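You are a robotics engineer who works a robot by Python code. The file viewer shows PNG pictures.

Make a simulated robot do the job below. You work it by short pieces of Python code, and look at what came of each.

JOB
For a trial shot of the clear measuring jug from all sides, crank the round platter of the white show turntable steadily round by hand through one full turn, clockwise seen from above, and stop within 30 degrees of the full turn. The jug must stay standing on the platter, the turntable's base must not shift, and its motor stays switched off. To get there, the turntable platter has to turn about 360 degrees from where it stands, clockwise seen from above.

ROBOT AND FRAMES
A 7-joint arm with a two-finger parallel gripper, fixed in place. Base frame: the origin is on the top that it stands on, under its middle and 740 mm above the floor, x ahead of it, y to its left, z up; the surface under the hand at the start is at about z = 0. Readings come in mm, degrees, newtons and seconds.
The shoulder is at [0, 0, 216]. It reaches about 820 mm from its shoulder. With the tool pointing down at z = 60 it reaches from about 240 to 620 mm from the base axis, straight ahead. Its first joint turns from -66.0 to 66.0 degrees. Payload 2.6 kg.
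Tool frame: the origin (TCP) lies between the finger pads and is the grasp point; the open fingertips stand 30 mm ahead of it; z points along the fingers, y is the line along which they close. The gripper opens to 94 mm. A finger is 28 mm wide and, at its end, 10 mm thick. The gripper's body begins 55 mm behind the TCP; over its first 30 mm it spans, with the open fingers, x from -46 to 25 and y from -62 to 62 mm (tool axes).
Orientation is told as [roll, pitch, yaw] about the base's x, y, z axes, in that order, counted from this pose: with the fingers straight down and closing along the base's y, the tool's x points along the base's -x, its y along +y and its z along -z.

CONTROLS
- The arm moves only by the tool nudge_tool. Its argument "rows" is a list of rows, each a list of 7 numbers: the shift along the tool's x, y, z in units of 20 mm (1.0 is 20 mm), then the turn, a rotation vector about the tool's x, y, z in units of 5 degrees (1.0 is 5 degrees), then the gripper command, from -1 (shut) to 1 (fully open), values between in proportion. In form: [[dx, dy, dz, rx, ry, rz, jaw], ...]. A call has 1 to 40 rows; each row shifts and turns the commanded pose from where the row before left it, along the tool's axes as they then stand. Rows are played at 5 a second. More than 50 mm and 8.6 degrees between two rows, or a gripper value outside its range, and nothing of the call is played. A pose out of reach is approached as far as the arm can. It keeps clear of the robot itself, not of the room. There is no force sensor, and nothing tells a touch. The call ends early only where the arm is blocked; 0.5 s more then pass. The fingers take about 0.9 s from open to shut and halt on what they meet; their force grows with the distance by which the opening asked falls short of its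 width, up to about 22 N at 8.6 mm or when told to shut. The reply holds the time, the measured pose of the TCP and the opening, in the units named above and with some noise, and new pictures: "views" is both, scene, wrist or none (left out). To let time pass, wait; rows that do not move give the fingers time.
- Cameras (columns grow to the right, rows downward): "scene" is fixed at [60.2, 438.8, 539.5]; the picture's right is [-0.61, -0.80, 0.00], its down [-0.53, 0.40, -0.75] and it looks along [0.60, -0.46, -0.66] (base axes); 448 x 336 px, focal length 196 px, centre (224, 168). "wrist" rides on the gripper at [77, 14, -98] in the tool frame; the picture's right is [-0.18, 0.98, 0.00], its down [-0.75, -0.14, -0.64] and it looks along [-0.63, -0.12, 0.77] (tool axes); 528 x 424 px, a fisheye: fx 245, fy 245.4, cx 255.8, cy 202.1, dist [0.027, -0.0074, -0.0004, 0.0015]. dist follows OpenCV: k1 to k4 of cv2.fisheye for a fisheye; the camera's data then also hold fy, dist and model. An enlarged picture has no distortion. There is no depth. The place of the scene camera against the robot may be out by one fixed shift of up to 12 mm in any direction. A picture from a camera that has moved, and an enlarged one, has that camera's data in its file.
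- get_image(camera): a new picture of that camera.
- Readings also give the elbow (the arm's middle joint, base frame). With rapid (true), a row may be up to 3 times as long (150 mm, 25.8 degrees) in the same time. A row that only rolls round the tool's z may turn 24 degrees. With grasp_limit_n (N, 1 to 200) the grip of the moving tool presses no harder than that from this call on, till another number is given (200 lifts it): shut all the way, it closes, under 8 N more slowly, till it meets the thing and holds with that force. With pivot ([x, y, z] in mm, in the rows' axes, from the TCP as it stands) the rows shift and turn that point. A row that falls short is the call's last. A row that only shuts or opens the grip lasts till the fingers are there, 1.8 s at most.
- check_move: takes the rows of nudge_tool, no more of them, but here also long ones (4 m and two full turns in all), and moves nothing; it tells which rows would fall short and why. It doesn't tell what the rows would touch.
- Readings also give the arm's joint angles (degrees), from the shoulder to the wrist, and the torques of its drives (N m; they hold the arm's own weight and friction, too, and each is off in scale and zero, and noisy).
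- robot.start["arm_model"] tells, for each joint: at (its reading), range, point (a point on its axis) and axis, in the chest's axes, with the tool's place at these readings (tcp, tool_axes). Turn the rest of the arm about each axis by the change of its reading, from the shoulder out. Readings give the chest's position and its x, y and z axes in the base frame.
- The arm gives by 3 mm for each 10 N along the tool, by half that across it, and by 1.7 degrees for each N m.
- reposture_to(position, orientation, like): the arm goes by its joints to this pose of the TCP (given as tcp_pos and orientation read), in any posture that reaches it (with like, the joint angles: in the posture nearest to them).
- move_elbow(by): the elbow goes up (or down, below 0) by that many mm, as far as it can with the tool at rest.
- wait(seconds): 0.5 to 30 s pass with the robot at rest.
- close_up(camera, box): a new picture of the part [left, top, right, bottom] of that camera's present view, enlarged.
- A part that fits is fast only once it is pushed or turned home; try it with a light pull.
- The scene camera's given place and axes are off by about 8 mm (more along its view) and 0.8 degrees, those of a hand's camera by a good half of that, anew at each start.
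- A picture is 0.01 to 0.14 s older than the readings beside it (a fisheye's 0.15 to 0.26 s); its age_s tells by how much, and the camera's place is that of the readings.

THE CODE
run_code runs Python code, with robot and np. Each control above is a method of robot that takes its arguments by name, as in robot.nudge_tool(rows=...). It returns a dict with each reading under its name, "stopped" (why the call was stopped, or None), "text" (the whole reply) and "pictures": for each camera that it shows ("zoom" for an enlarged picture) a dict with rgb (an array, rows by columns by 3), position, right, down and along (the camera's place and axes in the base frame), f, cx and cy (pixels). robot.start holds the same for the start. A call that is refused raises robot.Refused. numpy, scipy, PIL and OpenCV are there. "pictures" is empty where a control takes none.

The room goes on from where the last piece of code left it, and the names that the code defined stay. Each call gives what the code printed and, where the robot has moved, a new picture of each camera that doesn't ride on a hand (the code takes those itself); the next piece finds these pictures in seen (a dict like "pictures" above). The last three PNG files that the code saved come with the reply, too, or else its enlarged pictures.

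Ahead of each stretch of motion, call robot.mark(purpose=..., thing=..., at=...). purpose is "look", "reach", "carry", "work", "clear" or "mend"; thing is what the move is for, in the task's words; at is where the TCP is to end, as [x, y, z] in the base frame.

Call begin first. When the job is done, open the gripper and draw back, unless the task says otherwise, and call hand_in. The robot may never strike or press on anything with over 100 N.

Request:
begin()

```text
The code runs in /workdir/runs/start0.
time: 0.0
tcp_pos: [410.7, -114.9, 196.6]
orientation: [0.0, 0.0, 0.0]
grip_width: 94.2
joint angles: [15.2, 20.1, -0.6, 94.0, -21.8, 77.9, -37.8]
joint torques: [-1.04, -8.69, 0.4, -6.27, 0.07, 0.09, -0.05]
elbow: [126.0, -35.3, 499.2]
chest position: [-0.2, 1.2, 215.4]
chest axes: [[1.0, 0.0002, 0.0], [-0.0002, 1.0, 0.0], [0.0, 0.0, 1.0]]
at 0 s; pictures: scene
```

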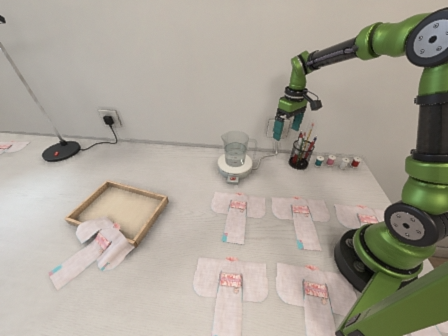

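```python
import numpy as np, cv2
from PIL import Image
print(robot.start.keys())
print(robot.start['arm_model'])
r=robot.close_up(camera='scene', box=[195,115,285,195])
z=r['pictures']['zoom']
print({k:v for k,v in z.items() if k!='rgb'}, z['rgb'].shape)
Image.fromarray(z['rgb']).save('z1.png')
zs1=z
r=robot.get_image(camera='wrist')
w=r['pictures']['wrist']
print({k:v for k,v in w.items() if k!='rgb'})
w0=w
Image.fromarray(w['rgb']).resize((1056,848),Image.LANCZOS).save('w0.png')
r=robot.close_up(camera='scene', box=[170,60,380,220])
z=r['pictures']['zoom']; zs2=z
Image.fromarray(z['rgb']).save('z2.png')
print(r['text'])
```

```text
dict_keys(['stopped', 'text', 'time', 'tcp_pos', 'orientation', 'grip_width', 'joint angles', 'joint torques', 'elbow', 'chest position', 'chest axes', 'pictures', 'arm_model'])
{'at': [15.18, 20.07, -0.58, 93.97, -21.79, 77.89, -37.83], 'range': [[-64.0, 64.0], [-84.0, 118.0], [-147.0, 147.0], [2.0, 147.0], [-164.0, 164.0], [-164.0, 164.0], [-172.0, 172.0]], 'point': [[0.0, 0.0, -116.0], [0.0, 0.0, 0.0], [30.8, -8.4, 87.4], [127.8, -35.0, 281.7], [225.8, -62.6, 266.6], [411.1, -115.1, 180.8], [411.1, -115.1, 115.8]], 'axis': [[0.0, 0.0, -1.0], [0.2619, 0.9651, 0.0], [0.3311, -0.0899, 0.9393], [0.271, 0.9626, -0.0034], [0.8787, -0.2489, -0.4073], [0.5311, 0.684, -0.5001], [0.0002, -0.0001, -1.0]], 'slides': [False, False, False, False, False, False, False], 'tcp': [411.1, -115.1, -19.2], 'tool_axes': [[-1.0, -0.0002, -0.0002], [-0.0002, 1.0, -0.0001], [0.0002, -0.0001, -1.0]]}
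{'position': array([ 60.2, 438.8, 539.5]), 'right': array([-0.6064, -0.7951,  0.    ]), 'down': array([-0.5253,  0.4007, -0.7507]), 'along': array([ 0.5969, -0.4552, -0.6607]), 'f': 821.8, 'cx': 156.8, 'cy': 222.6, 'age_s': 0.053} (336, 448, 3)
{'position': array([ 334.3, -102.5,  295.4]), 'right': array([1.835e-01, 9.830e-01, 1.000e-04]), 'down': array([ 0.7539, -0.1408,  0.6417]), 'along': array([ 0.6307, -0.1177, -0.767 ]), 'f': 245.0, 'cx': 255.8, 'cy': 202.1, 'fy': 245.4, 'dist': array([ 0.027 , -0.0074, -0.0004,  0.0015]), 'model': 'fisheye', 'age_s': 0.201}
2.10 times; it has an f, cx and cy of its own
at 0 s; pictures: z1.png, w0.png, z2.png
```

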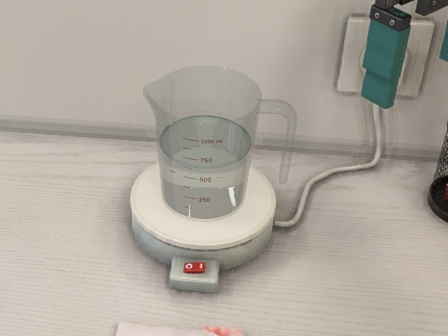

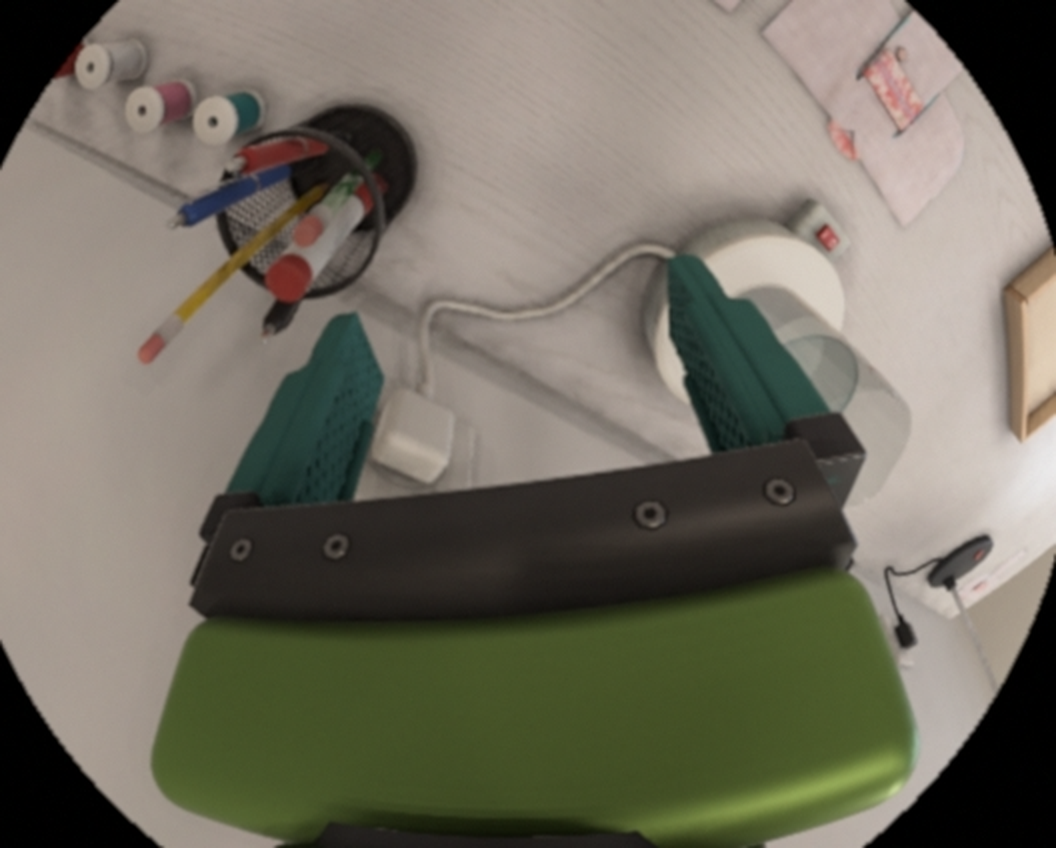

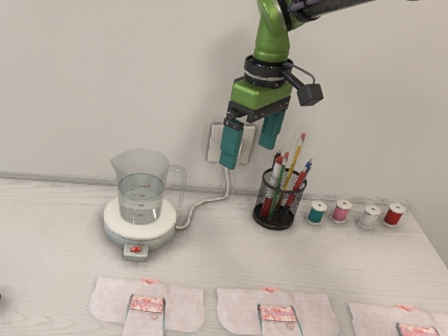

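```python
def zoom(cam, box, name=None, k=2):
    r=robot.close_up(camera=cam, box=box)
    z=r['pictures']['zoom']
    if name:
        h,w=z['rgb'].shape[:2]
        Image.fromarray(z['rgb']).resize((w*k,h*k),Image.BICUBIC).save(name)
    return z
za=zoom('scene',[198,128,272,184],'za.png',3)
zb=zoom('scene',[210,148,262,187],'zb.png',3)
zc=zoom('wrist',[310,80,470,260],'zc.png',2)
for z in (za,zb,zc): print({k:v for k,v in z.items() if k!='rgb'}, z['rgb'].shape)
```

```text
{'position': array([ 60.2, 438.8, 539.5]), 'right': array([-0.6064, -0.7951,  0.    ]), 'down': array([-0.5253,  0.4007, -0.7507]), 'along': array([ 0.5969, -0.4552, -0.6607]), 'f': 1173.9, 'cx': 158.0, 'cy': 240.0, 'age_s': 0.053} (336, 448, 3)
{'position': array([ 60.2, 438.8, 539.5]), 'right': array([-0.6064, -0.7951,  0.    ]), 'down': array([-0.5253,  0.4007, -0.7507]), 'along': array([ 0.5969, -0.4552, -0.6607]), 'f': 1685.7, 'cx': 120.6, 'cy': 172.3, 'age_s': 0.053} (336, 448, 3)
{'position': array([ 334.3, -102.5,  295.4]), 'right': array([1.835e-01, 9.830e-01, 1.000e-04]), 'down': array([ 0.7539, -0.1408,  0.6417]), 'along': array([ 0.6307, -0.1177, -0.767 ]), 'f': 485.8, 'cx': -109.9, 'cy': 367.1, 'age_s': 0.201} (528, 528, 3)
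at 0 s; pictures: za.png, zb.png, zc.png
```

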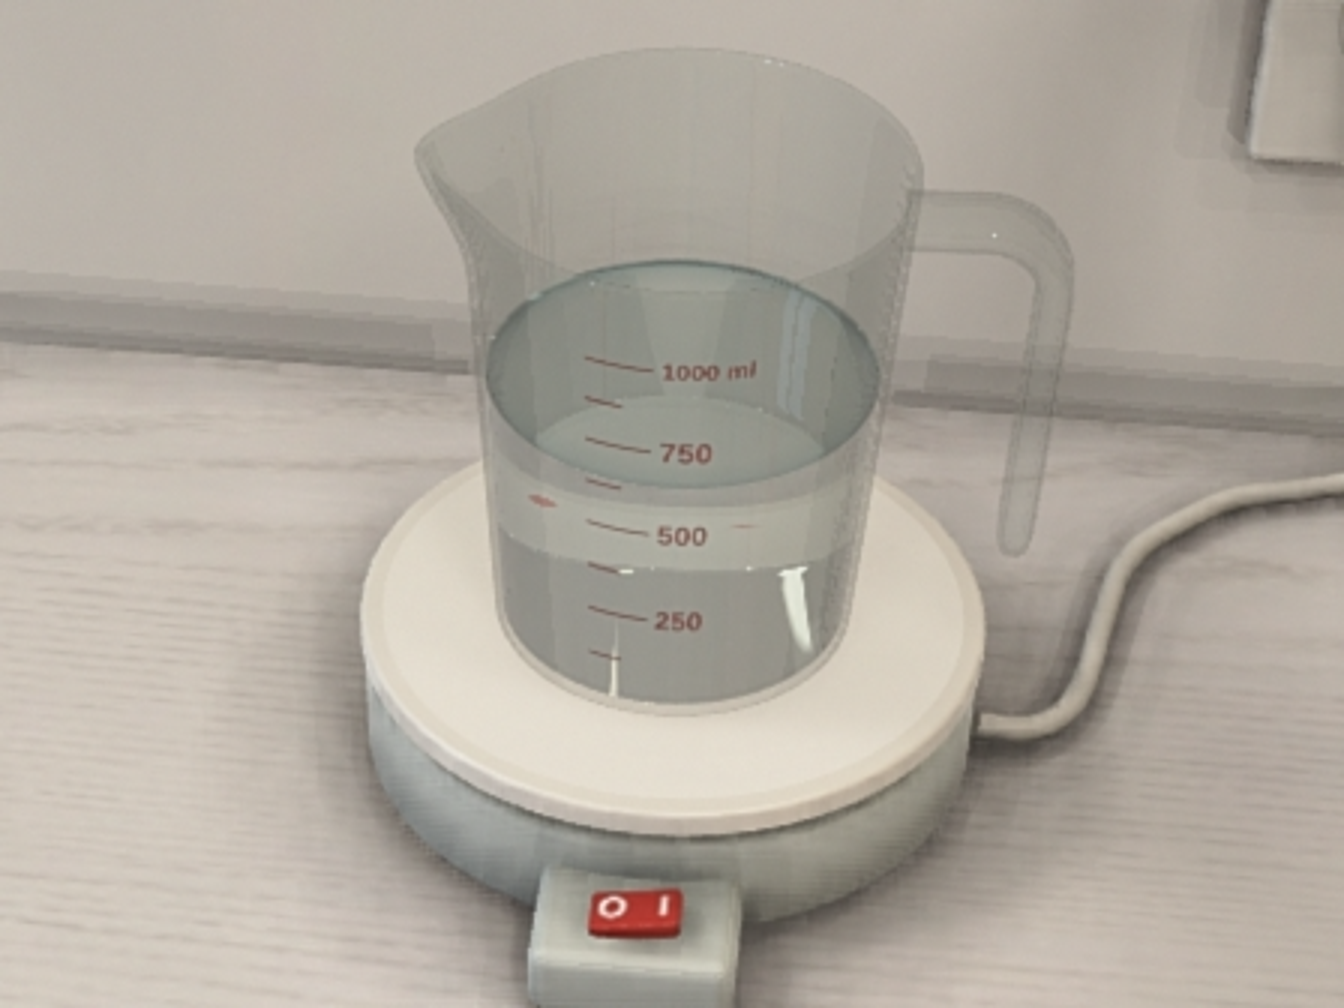

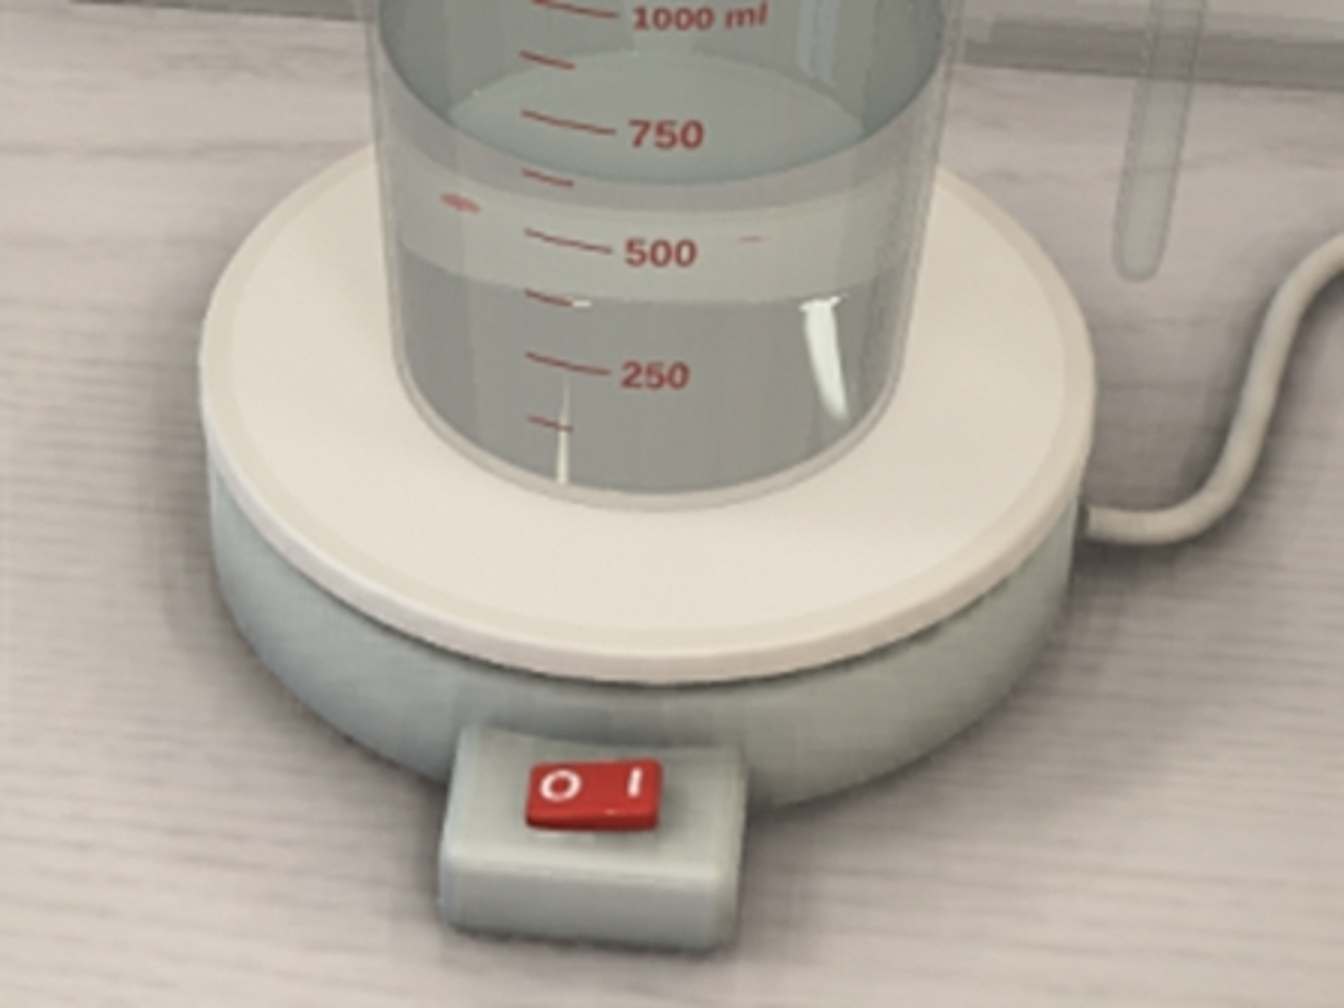

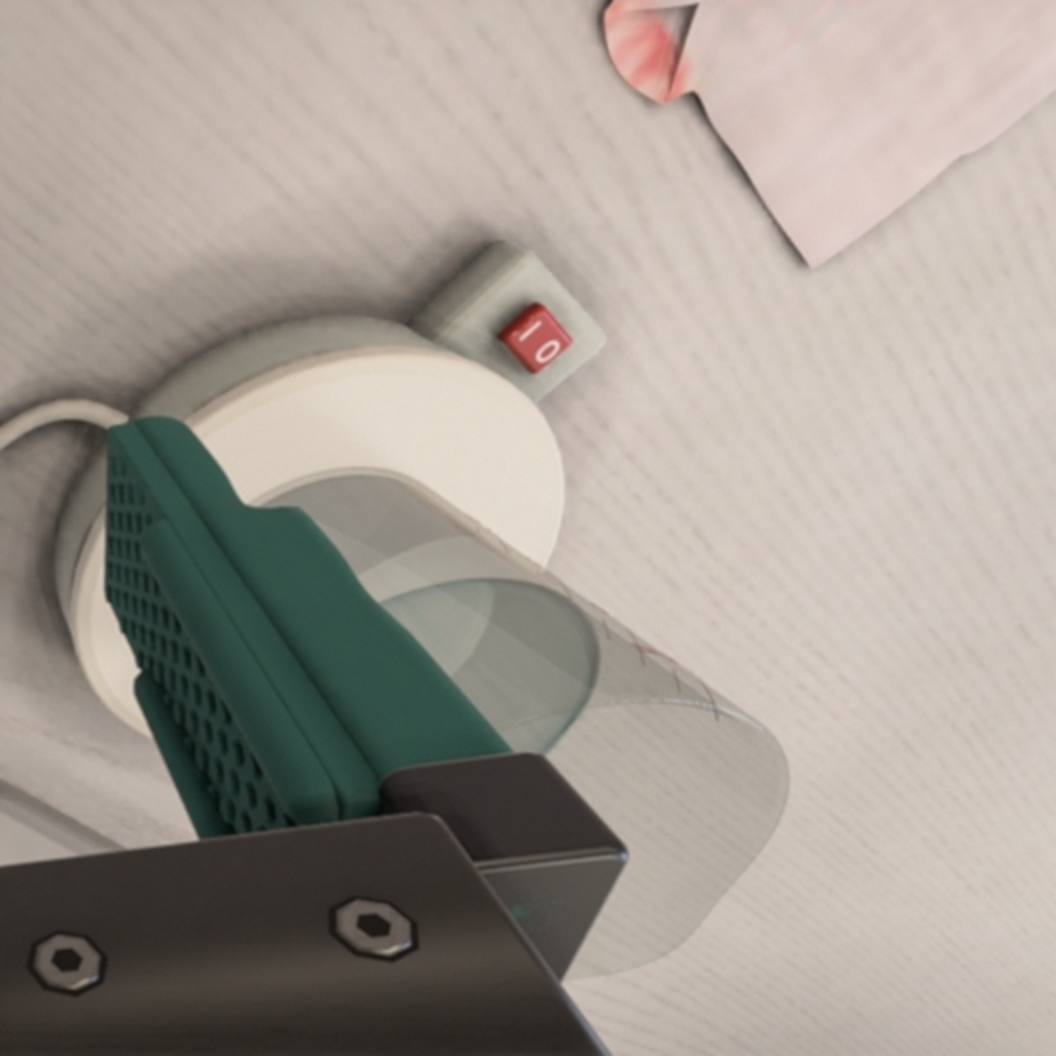

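```python
def ray(c,u,v):
    if c.get('model')=='fisheye':
        K=np.array([[c['f'],0,c['cx']],[0,c['fy'],c['cy']],[0,0,1.]])
        p=cv2.fisheye.undistortPoints(np.array([[[u,v]]],float),K,np.array(c['dist'],float))[0,0]
        x,y=p
    else:
        x=(u-c['cx'])/c['f']; y=(v-c['cy'])/c['f']
    d=np.array(c['along'])+x*np.array(c['right'])+y*np.array(c['down'])
    return np.array(c['position'],float), d/np.linalg.norm(d)
def onz(c,u,v,z=0):
    o,d=ray(c,u,v); return o+d*(z-o[2])/d[2]
def proj(c,P):
    P=np.atleast_2d(P)-np.array(c['position'])
    x=P@c['right']; y=P@c['down']; zz=P@c['along']
    if c.get('model')=='fisheye':
        r=np.hypot(x,y); th=np.arctan2(r,zz); k=c['dist']
        td=th*(1+k[0]*th**2+k[1]*th**4+k[2]*th**6+k[3]*th**8)
        return np.c_[c['cx']+c['f']*td*x/r, c['cy']+c['fy']*td*y/r]
    return np.c_[c['cx']+c['f']*x/zz, c['cy']+c['f']*y/zz]
def tri(*obs):
    A=np.zeros((3,3)); b=np.zeros(3); rs=[]
    for c,u,v in obs:
        o,d=ray(c,u,v); M=np.eye(3)-np.outer(d,d); A+=M; b+=M@o; rs.append((o,M))
    P=np.linalg.solve(A,b)
    return P,[round(float(np.linalg.norm(M@(P-o))),1) for o,M in rs]
def s(c,u,v,k): return (c,(u+.5)/k-.5,(v+.5)/k-.5)
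print('switch O',tri(s(zb,560,785,3),s(zc,547,351,2)))
print('switch I',tri(s(zb,635,781,3),s(zc,530,331,2)))
print('box corner',tri(s(zb,440,865,3),s(zc,606,341,2)))
print('box corner',tri(s(zb,738,882,3),s(zc,528,251,2)))
print('spout',tri(s(za,415,153,3),s(zc,785,750,2)))
from scipy.optimize import least_squares
def circ(P):
    P=np.array(P)[:,:2]
    A=np.c_[2*P,np.ones(len(P))]; b=(P**2).sum(1)
    x=np.linalg.lstsq(A,b,rcond=None)[0]; R=np.sqrt(x[2]+x[0]**2+x[1]**2)
    return np.round([x[0],x[1],R,np.std(np.hypot(*(P-x[:2]).T))],1)
pl_s=[(372,148),(300,190),(235,260),(203,340),(212,420),(270,510),(380,590),(500,632),(650,652),(800,630),(930,580),(1040,490),(1092,400),(1080,310),(1020,230),(940,168)]
pl_w=[(200,427),(260,385),(330,359),(400,351),(470,362),(530,400),(560,460),(562,520),(546,566),(80,600),(84,660),(110,708),(148,735)]
for zz in (25,30,35,40,45,50,55):
    print(zz,circ([onz(*s(zb,u,v,3),zz) for u,v in pl_s]),circ([onz(*s(zc,u,v,2),zz) for u,v in pl_w]))
bb=[(215,560),(250,640),(330,720),(430,778),(770,808),(880,770),(980,700),(1050,615)]
print('base bottom',circ([onz(*s(zb,u,v,3),0) for u,v in bb]))
jb=[(393,350),(410,410),(470,465),(560,502),(650,513),(750,500),(840,455),(895,395),(910,340)]
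for zz in (35,40,45): print('jug bottom',zz,circ([onz(*s(zb,u,v,3),zz) for u,v in jb]))
jt=[(520,90),(600,57),(690,48),(780,62),(860,97),(912,145),(920,190),(880,243),(790,280),(690,292),(590,277),(520,245)]
for zz in (150,160,170,180,190,200): print('jug top',zz,circ([onz(*s(za,u,v,3),zz) for u,v in jt]))
print('wall foot',[np.round(onz(*s(za,u,v,3),0)) for u,v in [(0,342),(400,370),(950,405),(1340,435)]])
print('wall foot wrist',[np.round(onz(*s(w0,u,v,2),0)) for u,v in [(40,120),(180,195),(380,297),(500,360),(660,445)]])
```

```text
switch O (array([465.52790141,  92.33365998,  17.4790794 ]), [1.0, 1.0])
switch I (array([457.81819224,  84.49392649,  19.68075711]), [1.0, 1.0])
box corner (array([468.49145429, 112.50114591,  10.92771628]), [0.9, 0.9])
box corner (array([437.8190415 ,  81.66721376,  13.48384943]), [0.6, 0.6])
spout (array([524.00286831,  88.47971669, 151.21795303]), [21.0, 21.0])
25 [529.9  24.1  70.2   0.9] [5.257e+02 3.450e+01 7.290e+01 5.000e-01]
30 [525.3  28.1  69.5   0.9] [5.222e+02 3.190e+01 7.160e+01 5.000e-01]
35 [520.7  32.1  68.9   0.9] [5.187e+02 2.940e+01 7.020e+01 5.000e-01]
40 [516.2  36.1  68.2   0.9] [5.151e+02 2.690e+01 6.890e+01 5.000e-01]
45 [511.6  40.2  67.5   0.9] [5.116e+02 2.430e+01 6.750e+01 5.000e-01]
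50 [507.   44.2  66.8   0.9] [5.08e+02 2.18e+01 6.62e+01 4.00e-01]
55 [502.5  48.2  66.1   0.9] [5.045e+02 1.930e+01 6.480e+01 4.000e-01]
base bottom [5.207e+02 3.250e+01 6.800e+01 5.000e-01]
jug bottom 35 [522.3  30.4  40.6   0.6]
jug bottom 40 [517.7  34.4  40.2   0.6]
jug bottom 45 [513.2  38.5  39.8   0.6]
jug top 150 [5.217e+02 3.110e+01 4.570e+01 5.000e-01]
jug top 160 [5.099e+02 4.150e+01 4.450e+01 5.000e-01]
jug top 170 [498.   52.   43.3   0.5]
jug top 180 [486.2  62.5  42.2   0.5]
jug top 190 [4.743e+02 7.290e+01 4.100e+01 4.000e-01]
jug top 200 [4.625e+02 8.340e+01 3.980e+01 4.000e-01]
wall foot [array([744.,  75.,   0.]), array([670.,  -2.,   0.]), array([ 571., -105.,    0.]), array([ 502., -176.,    0.])]
wall foot wrist [array([ 243., -441.,    0.]), array([ 352., -336.,    0.]), array([ 466., -219.,    0.]), array([ 534., -149.,    0.]), array([646., -29.,   0.])]
at 0 s; pictures: none, as the robot has not moved
```

```python
C=np.array([520.5,31.0]); ZP=34.0
def pol(P,C=C): d=P[:2]-C; return np.round([np.hypot(*d),np.degrees(np.arctan2(d[1],d[0]))%360,P[2]],1)
for zz in (146,150,153): print('spout',pol(onz(*s(za,415,153,3),zz)))
def onplane(c,u,v,az,C=C):
    o,d=ray(c,u,v); n=np.array([-np.sin(np.radians(az)),np.cos(np.radians(az)),0])
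    t=((np.r_[C,0]-o)@n)/(d@n); return o+t*d
for az in (225,230,235,240):
    print(az,[pol(onplane(*s(za,u,v,3),az)) for u,v in [(925,190),(1000,195),(1072,262),(1030,545),(1012,556),(998,540)]])
print('pen holder',onz(zs2,273,218,0), onz(*s(w0,355,165,2),0))
print('pencil tip',tri((zs2,304,134),s(w0,148,352,2)))
print('blue pen',tri((zs2,311,159),s(w0,172,222,2)))
print('plug',tri((zs2,228,168),s(w0,428,392,2)))
for v in [(60,152),(165,198),(108,183),(214,194),(265,198),(137,243)]: print(v,onz(robot.start['pictures']['scene'],*v,0).round())
zh=zoom('scene',[262,70,332,150],'zh.png',3)
zw=zoom('scene',[150,90,300,200],'zw.png',3)
```

```text
spout [ 58.8  41.1 146. ]
spout [ 57.7  47.3 150. ]
spout [ 57.3  52.  153. ]
225 [array([ 46.5, 225. , 148.6]), array([ 61.6, 225. , 148.7]), array([ 77.7, 225. , 133.9]), array([ 76.8, 225. ,  60. ]), array([ 73.3, 225. ,  56.5]), array([ 69.8, 225. ,  60.6])]
230 [array([ 46.8, 230. , 146. ]), array([ 62.1, 230. , 145.2]), array([ 78.5, 230. , 129.4]), array([ 77.5, 230. ,  54.7]), array([ 73.9, 230. ,  51.4]), array([ 70.4, 230. ,  55.8])]
235 [array([ 47.4, 235. , 143.3]), array([ 63. , 235. , 141.7]), array([ 79.8, 235. , 124.8]), array([ 78.9, 235. ,  49.2]), array([ 75.2, 235. ,  46.2]), array([ 71.5, 235. ,  50.9])]
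240 [array([ 48.4, 240. , 140.6]), array([ 64.5, 240. , 138.1]), array([ 81.9, 240. , 119.9]), array([ 80.9, 240. ,  43.6]), array([ 77. , 240. ,  40.8]), array([ 73.3, 240. ,  45.8])]
pen holder [ 376.37303971 -202.14818416    0.        ] [ 374.56245302 -206.51428004    0.        ]
pencil tip (array([ 389.67300303, -246.56386486,  169.92242737]), [2.2, 2.2])
blue pen (array([ 353.97149022, -231.23098133,  140.60402264]), [3.0, 3.0])
plug (array([ 499.40821539, -185.47017896,   66.24300623]), [3.5, 3.5])
(60, 152) [1094.  599.    0.]
(165, 198) [546. 332.   0.]
(108, 183) [748. 474.   0.]
(214, 194) [456. 182.   0.]
(265, 198) [331.  49.   0.]
(137, 243) [439. 468.   0.]
at 0 s; pictures: zh.png, zw.png
```

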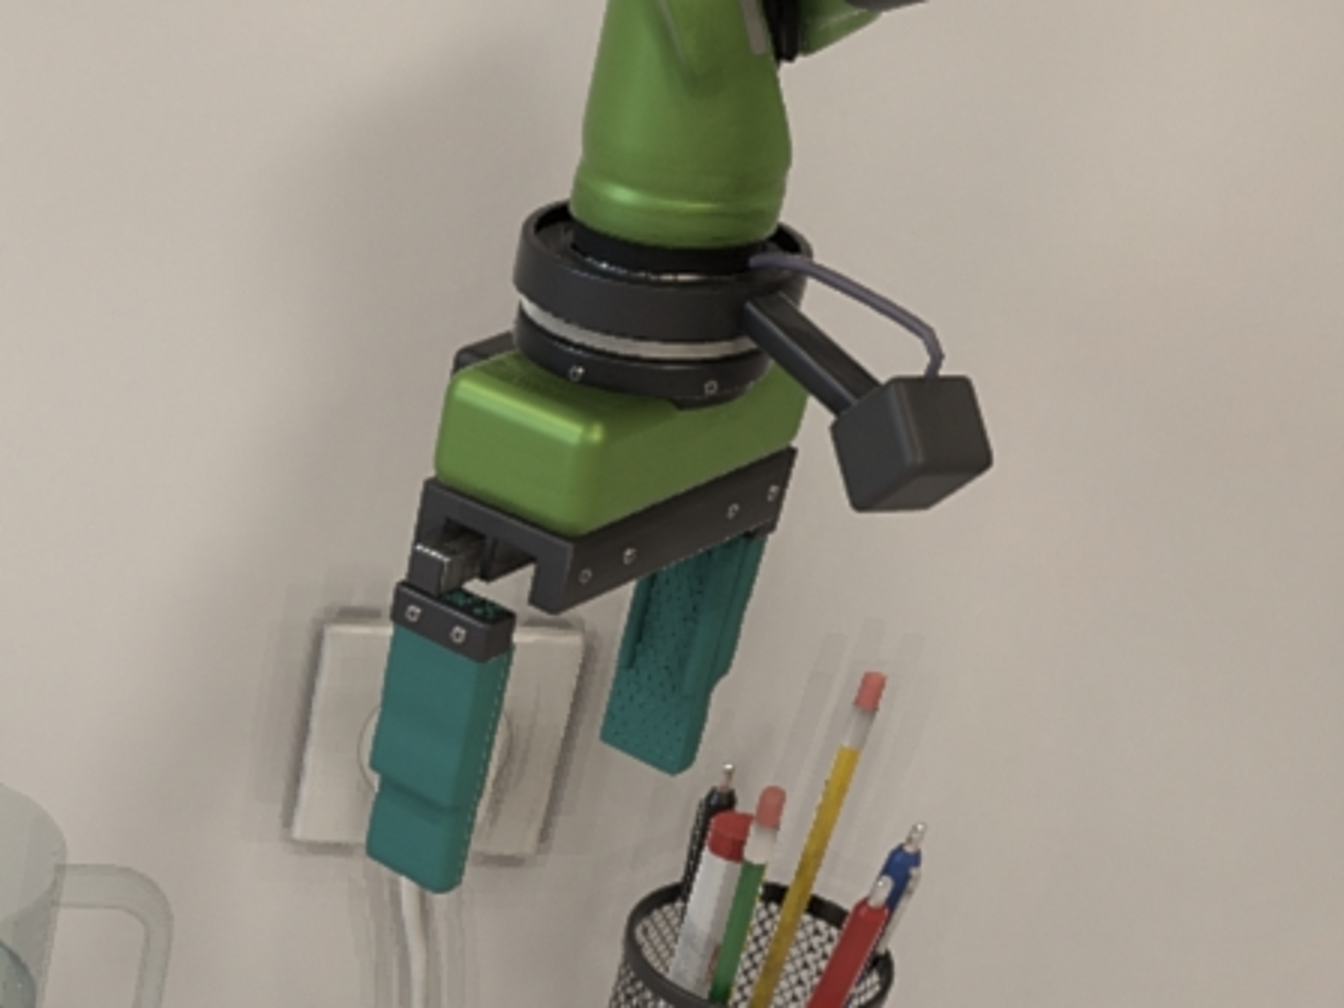

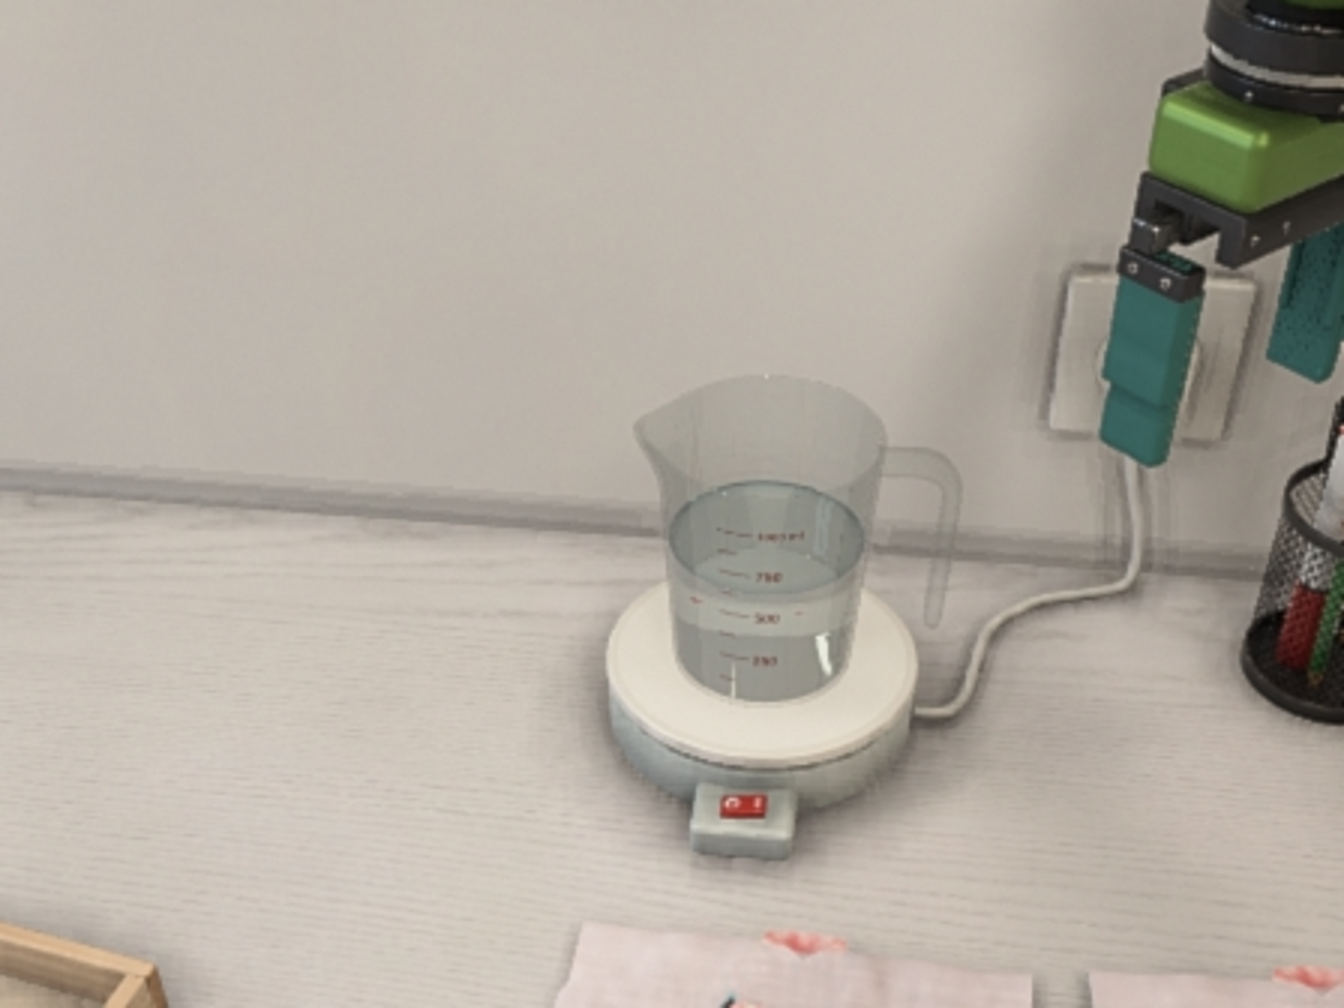

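```python
from scipy.spatial.transform import Rotation as Rot, Slerp
R0=np.diag([-1.,1,-1])
def Rof(o): return Rot.from_euler('xyz',o,degrees=True).as_matrix()@R0
def oof(R): return Rot.from_matrix(R@R0).as_euler('xyz',degrees=True)
p0=np.array(robot.start['tcp_pos']); Rs=Rof(robot.start['orientation'])
def draw(c,pts,name,k=3,col=(255,0,0)):
    im=cv2.resize(c['rgb'],None,fx=k,fy=k,interpolation=cv2.INTER_CUBIC).copy()
    for P in (pts if isinstance(pts,list) else [pts]):
        for u,v in proj(c,P):
            if abs(u)<1e4 and abs(v)<1e4: cv2.circle(im,(int(round((u+.5)*k-.5)),int(round((v+.5)*k-.5))),2,col,-1)
    Image.fromarray(im).save(name)
tips=np.array([[x,sy*y,30] for x in (-14,14) for y in (47,57) for sy in (-1,1)],float)
zf=zoom('scene',[266,105,316,143])
draw(zf,p0+tips@Rs.T,'zf.png')
zg=zoom('wrist',[120,100,400,290])
draw(zg,p0+tips@Rs.T,'zg.png',2)
for t in tips: print(t,proj(zf,p0+Rs@t)[0]*3+1,proj(zg,p0+Rs@t)[0]*2+.5)
```

```text
[-14. -47.  30.] [701.73865878 600.80028083] [308.52535154 528.81921824]
[-14.  47.  30.] [254.53766583 816.23133353] [767.15035508 458.90861959]
[-14. -57.  30.] [746.27763477 579.34442846] [263.3776815 535.7013128]
[-14.  57.  30.] [203.69921053 840.72184701] [819.90707521 450.86663789]
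[ 14. -47.  30.] [865.89836659 681.87534256] [256.73530441 412.24677339]
[14. 47. 30.] [418.033596   907.73542242] [771.49500507 323.50814778]
[ 14. -57.  30.] [910.43339045 659.41614347] [206.55507002 420.89726609]
[14. 57. 30.] [367.0385461 933.4524397] [831.30067487 313.19834121]
at 0 s; pictures: zf.png, zg.png
```

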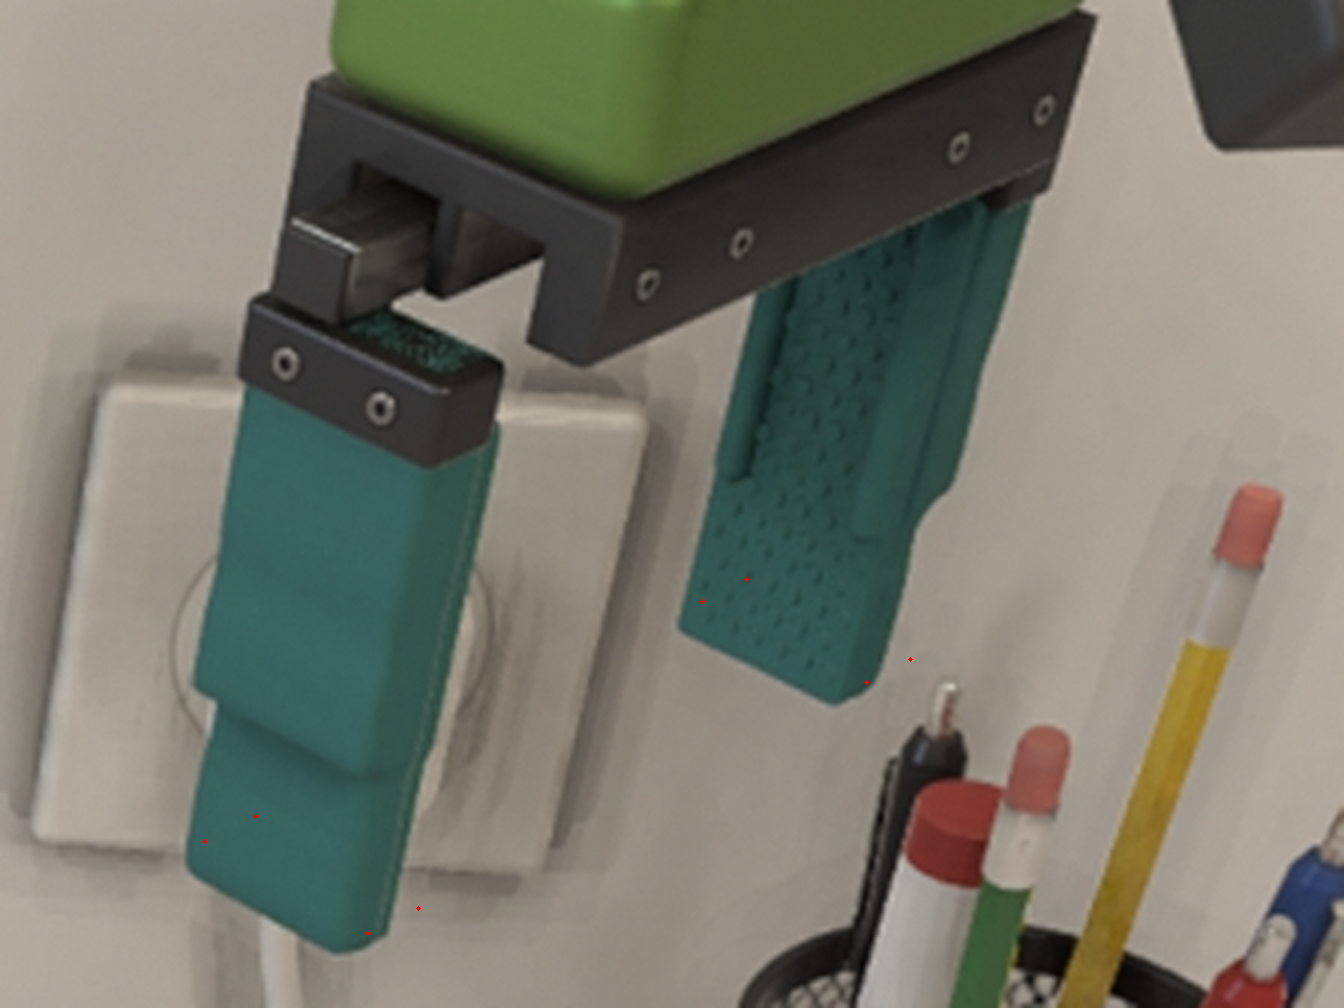

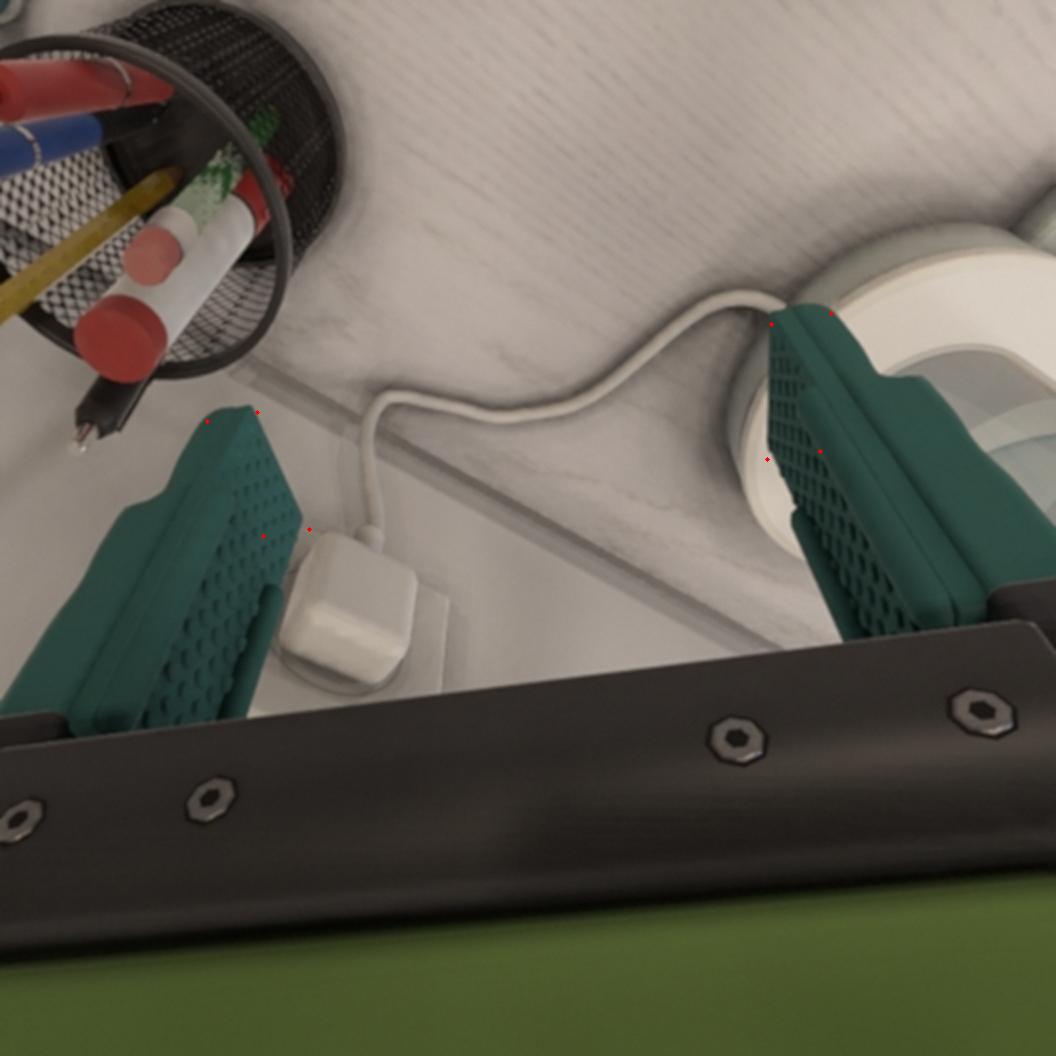

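```python
am=robot.start['arm_model']; CH=np.array([0,0,216.])
def fk(q):
    R=np.eye(3); t=np.zeros(3); pts=[]; axs=[]
    for i in range(7):
        a=np.array(am['axis'][i]); a=a/np.linalg.norm(a); p=np.array(am['point'][i])
        pts.append(R@p+t+CH); axs.append(R@a)
        Ri=Rot.from_rotvec(a*np.radians(q[i]-am['at'][i])).as_matrix()
        t=R@(p-Ri@p)+t; R=R@Ri
    return R@np.array(am['tcp'])+t+CH, R@np.array(am['tool_axes']).T, np.array(pts), np.array(axs)
TH=40.; EDGE=np.array([0,10.,30])
def pose(phi,r,z,dl=0.,th=None,C_=None):
    th=np.radians(TH if th is None else th); c=C if C_ is None else C_
    ps=np.radians(phi+dl); er=np.array([np.cos(ps),np.sin(ps),0]); et=np.array([-np.sin(ps),np.cos(ps),0])
    zt=-(np.sin(th)*er+np.cos(th)*np.array([0,0,1.])); R=np.c_[et,np.cross(zt,et),zt]
    P=np.array([c[0]+r*np.cos(np.radians(phi)),c[1]+r*np.sin(np.radians(phi)),z])
    return P-R@EDGE,R
def box(x,y,z,st=5):
    g=[np.linspace(a,b,int(np.ceil((b-a)/st))+1) for a,b in (x,y,z)]
    P=np.array(np.meshgrid(*g,indexing='ij')).reshape(3,-1).T
    m=np.zeros(len(P),bool)
    for i,(a,b) in enumerate((x,y,z)): m|=np.isclose(P[:,i],a)|np.isclose(P[:,i],b)
    return P[m]
def hand(w=0):
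    f=np.vstack([box((-14,14),(w/2,w/2+10),(5,30),4),box((-14,14),(w/2,w/2+16),(-55,5))]); f=np.vstack([f,f*[1,-1,1]])
    return {'fing':f,'body':np.vstack([box((-46,25),(-62,62),(-100,-55)),box((-42,42),(-42,42),(-135,-100),8),box((-35,35),(-35,35),(-240,-135),10)]),'cam':box((65,112),(-8,38),(-135,-88),8)}
from scipy.spatial import cKDTree
def jugpts(ha):
    a=np.radians(np.arange(0,360,3)); out=[]
    for z in np.arange(34,151,3):
        r=40.6+(46.5-40.6)*(z-34)/116; da=np.abs((np.degrees(a)-(ha+180)+180)%360-180)
        rr=r+12*np.clip(1-da/30,0,1)*np.clip((z-120)/30,0,1)
        out.append(np.c_[C[0]+rr*np.cos(a),C[1]+rr*np.sin(a),np.full(len(a),z)])
    h=np.vstack([box((69,80),(-8,8),(52,148),4),box((46,80),(-8,8),(132,148),4)])
    h=h@Rot.from_euler('z',ha,degrees=True).as_matrix().T+np.r_[C,0]
    return np.vstack(out),h
PEN=box((330,420),(-255,-160),(0,175),8)
H0=hand(0)
def clear(p,R,ha,H=H0):
    j,h=jugpts(ha); tj,th_,tp=cKDTree(j),cKDTree(h),cKDTree(PEN); o={}
    for k,P in H.items():
        W=p+P@R.T
        o[k]=[int(tj.query(W)[0].min()),int(th_.query(W)[0].min()),int(tp.query(W)[0].min()),int(((W[:,:2]-[670,-2])@[-.72,.694]).min()),int(W[:,2].min())]
    return o
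def rows_of(poses,start,jaw=-1):
    p,R=start; rows=[]
    for i,(p2,R2) in enumerate(poses):
        j=jaw[i] if hasattr(jaw,'__len__') else jaw
        rows.append([*(R.T@(p2-p)/20),*(np.degrees(Rot.from_matrix(R.T@R2).as_rotvec())/5),j]); p,R=p2,R2
    return [[float(x) for x in r] for r in rows]
for phi,ha in [(185,227),(180,227),(80,127),(205,117),(205,-3),(205,5)]:
    print(phi,ha,clear(*pose(phi,62,34),ha))
cmd=(p0.copy(),Rs.copy())
ps=[pose(180,100,100),pose(180,62,34)]+[pose(a,62,34) for a in range(170,39,-10)]
print(robot.check_move(rows=rows_of(ps,cmd))['text'])
ps=[pose(180,100,100),pose(180,62,34)]+[pose(a,62,34) for a in range(190,241,10)]
print(robot.check_move(rows=rows_of(ps,cmd))['text'])
```

```text
185 227 {'fing': [5, 26, 166, 150, 34], 'body': [15, 14, 132, 152, 65], 'cam': [94, 61, 63, 127, 106]}
180 227 {'fing': [5, 31, 177, 154, 34], 'body': [15, 19, 149, 157, 65], 'cam': [94, 64, 79, 142, 106]}
80 127 {'fing': [5, 31, 257, 144, 34], 'body': [15, 19, 270, 126, 65], 'cam': [94, 64, 329, 253, 106]}
205 117 {'fing': [5, 65, 127, 134, 34], 'body': [15, 51, 65, 129, 65], 'cam': [94, 159, 9, 70, 106]}
205 -3 {'fing': [5, 107, 127, 134, 34], 'body': [10, 98, 65, 129, 65], 'cam': [94, 164, 9, 70, 106]}
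205 5 {'fing': [5, 110, 127, 134, 34], 'body': [7, 101, 65, 129, 65], 'cam': [94, 169, 9, 70, 106]}
would fall short: row 13, 14, 15, 16 (row 13: the arm is stretched; short by 4.0 mm and 3.0 degrees; no clear posture reaches the last pose from here)
every row is in reach
at 0 s; pictures: scene
```

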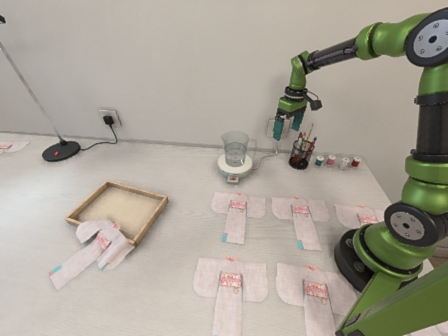

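```python
def dl(phi): return float(np.clip((185-phi)/110*10,0,12))
def back(P,d): return P[0]-d*P[1][:,2],P[1]
def ease(t): return t*t*(3-2*t)
def bez(Ps,t):
    Ps=[np.array(p,float) for p in Ps]
    while len(Ps)>1: Ps=[(1-t)*a+t*b for a,b in zip(Ps[:-1],Ps[1:])]
    return Ps[0]
A=back(pose(185,62,34),45)
sl=Slerp([0,1],Rot.from_matrix([cmd[1],A[1]]))
N=20; path=[]; jaws=[]
for i in range(1,N+1):
    t=ease(i/N)
    path.append((bez([cmd[0],cmd[0]+[-25,70,0],back(A,60)[0],A[0]],t),sl(t).as_matrix())); jaws.append(float(max(-1,1-2*i/10)))
rows=rows_of(path,cmd,jaws)
print(np.abs(np.linalg.norm(np.array(rows)[:,3:6],axis=1)).max()*5, np.linalg.norm(np.array(rows)[:,:3],axis=1).max()*20)
for i in range(0,N,2): print(i,path[i][0].round(),clear(*path[i],227,hand(min(94,(jaws[max(i-3,0)]+1)*47))))
print(clear(*A,227),A[0],oof(A[1]))
print(robot.check_move(rows=rows)['text'])
ps=[A,pose(185,62,34)]+[pose(a,62,34,dl(a)) for a in range(175,59,-5)]
print(robot.check_move(rows=rows_of(ps,cmd))['text'])
```

```text
7.563407196855612 14.404404410521225
0 [ 410. -113.  197.] {'fing': [89, 56, 0, 58, 166], 'body': [118, 106, 76, 33, 251], 'cam': [209, 186, 115, 150, 283]}
2 [ 406. -102.  196.] {'fing': [87, 54, 3, 66, 163], 'body': [115, 104, 77, 45, 248], 'cam': [210, 188, 115, 160, 278]}
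4 [400. -83. 193.] {'fing': [87, 57, 25, 84, 157], 'body': [112, 103, 77, 68, 239], 'cam': [212, 190, 114, 175, 267]}
6 [395. -58. 185.] {'fing': [87, 59, 56, 112, 147], 'body': [112, 102, 82, 98, 224], 'cam': [212, 189, 110, 191, 250]}
8 [391. -33. 173.] {'fing': [76, 43, 90, 141, 133], 'body': [107, 97, 94, 132, 203], 'cam': [203, 178, 100, 204, 228]}
10 [391. -11. 156.] {'fing': [59, 35, 122, 163, 118], 'body': [95, 90, 111, 154, 177], 'cam': [187, 161, 85, 203, 203]}
12 [396.   6. 137.] {'fing': [53, 46, 146, 176, 104], 'body': [82, 80, 129, 165, 150], 'cam': [167, 142, 73, 190, 180]}
14 [403.  16. 120.] {'fing': [45, 40, 159, 176, 88], 'body': [72, 65, 138, 170, 127], 'cam': [148, 121, 68, 173, 161]}
16 [412.  21. 106.] {'fing': [38, 36, 165, 173, 76], 'body': [62, 53, 137, 171, 110], 'cam': [132, 104, 66, 157, 148]}
18 [418.  22.  99.] {'fing': [33, 32, 164, 170, 69], 'body': [55, 47, 132, 171, 101], 'cam': [123, 94, 62, 147, 141]}
{'fing': [32, 32, 164, 169, 68], 'body': [54, 46, 131, 171, 100], 'cam': [121, 92, 61, 146, 140]} [418.34160219  22.06229831  97.88120933] [-40.   0.  95.]
every row is in reach
would fall short: row 26 (row 26: the arm is stretched; short by 7.0 mm and 5.0 degrees; no clear posture reaches the last pose from here; it does with the tool turned by [15.0, -22.0, 14.0] degrees about the base axes)
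at 0 s; pictures: scene
```

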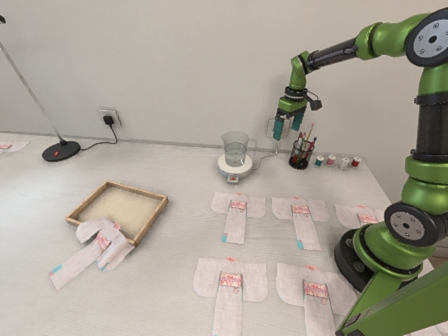

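```python
log=[]
def go(path,jaw=-1,views='none',**kw):
    global cmd
    rows=rows_of(path,cmd,jaw)
    r=robot.nudge_tool(rows=rows,views=views,**kw)
    cmd=path[-1]
    p=np.array(r['tcp_pos']); R=Rof(r['orientation'])
    print('t',r['time'],'stopped',r['stopped'],'err',(p-cmd[0]).round(1),np.degrees(Rot.from_matrix(R@cmd[1].T).as_rotvec()).round(1),'edge',pol(p+R@EDGE,C),'w',r['grip_width'])
    print(' q',r['joint angles'],'tau',r['joint torques'],'elbow',r['elbow'])
    log.append((cmd,r)); return r
robot.mark(purpose='reach',thing='turntable platter',at=[float(x) for x in pose(185,62,34)[0]])
r=go(path,jaws)
w1=robot.get_image(camera='wrist')['pictures']['wrist']
Image.fromarray(w1['rgb']).resize((1056,848),Image.LANCZOS).save('w1.png')
z1=zoom('wrist',[90,60,330,300],'z1.png',2)
s1=zoom('scene',[200,115,300,190],'s1.png',3)
```

```text
t 4.5 stopped None err [-0.1  0.1  1.7] [ 0.1 -0.1  0.1] edge [ 91.  184.9  70.2] w 0.1
 q [-40.2, 20.8, -41.8, 134.2, -45.6, -20.3, -30.2] tau [-1.55, -5.99, -0.71, -4.98, 0.1, -0.12, 0.02] elbow [114.5, 70.3, 495.3]
at 5 s; pictures: scene, w1.png, z1.png, s1.png
```

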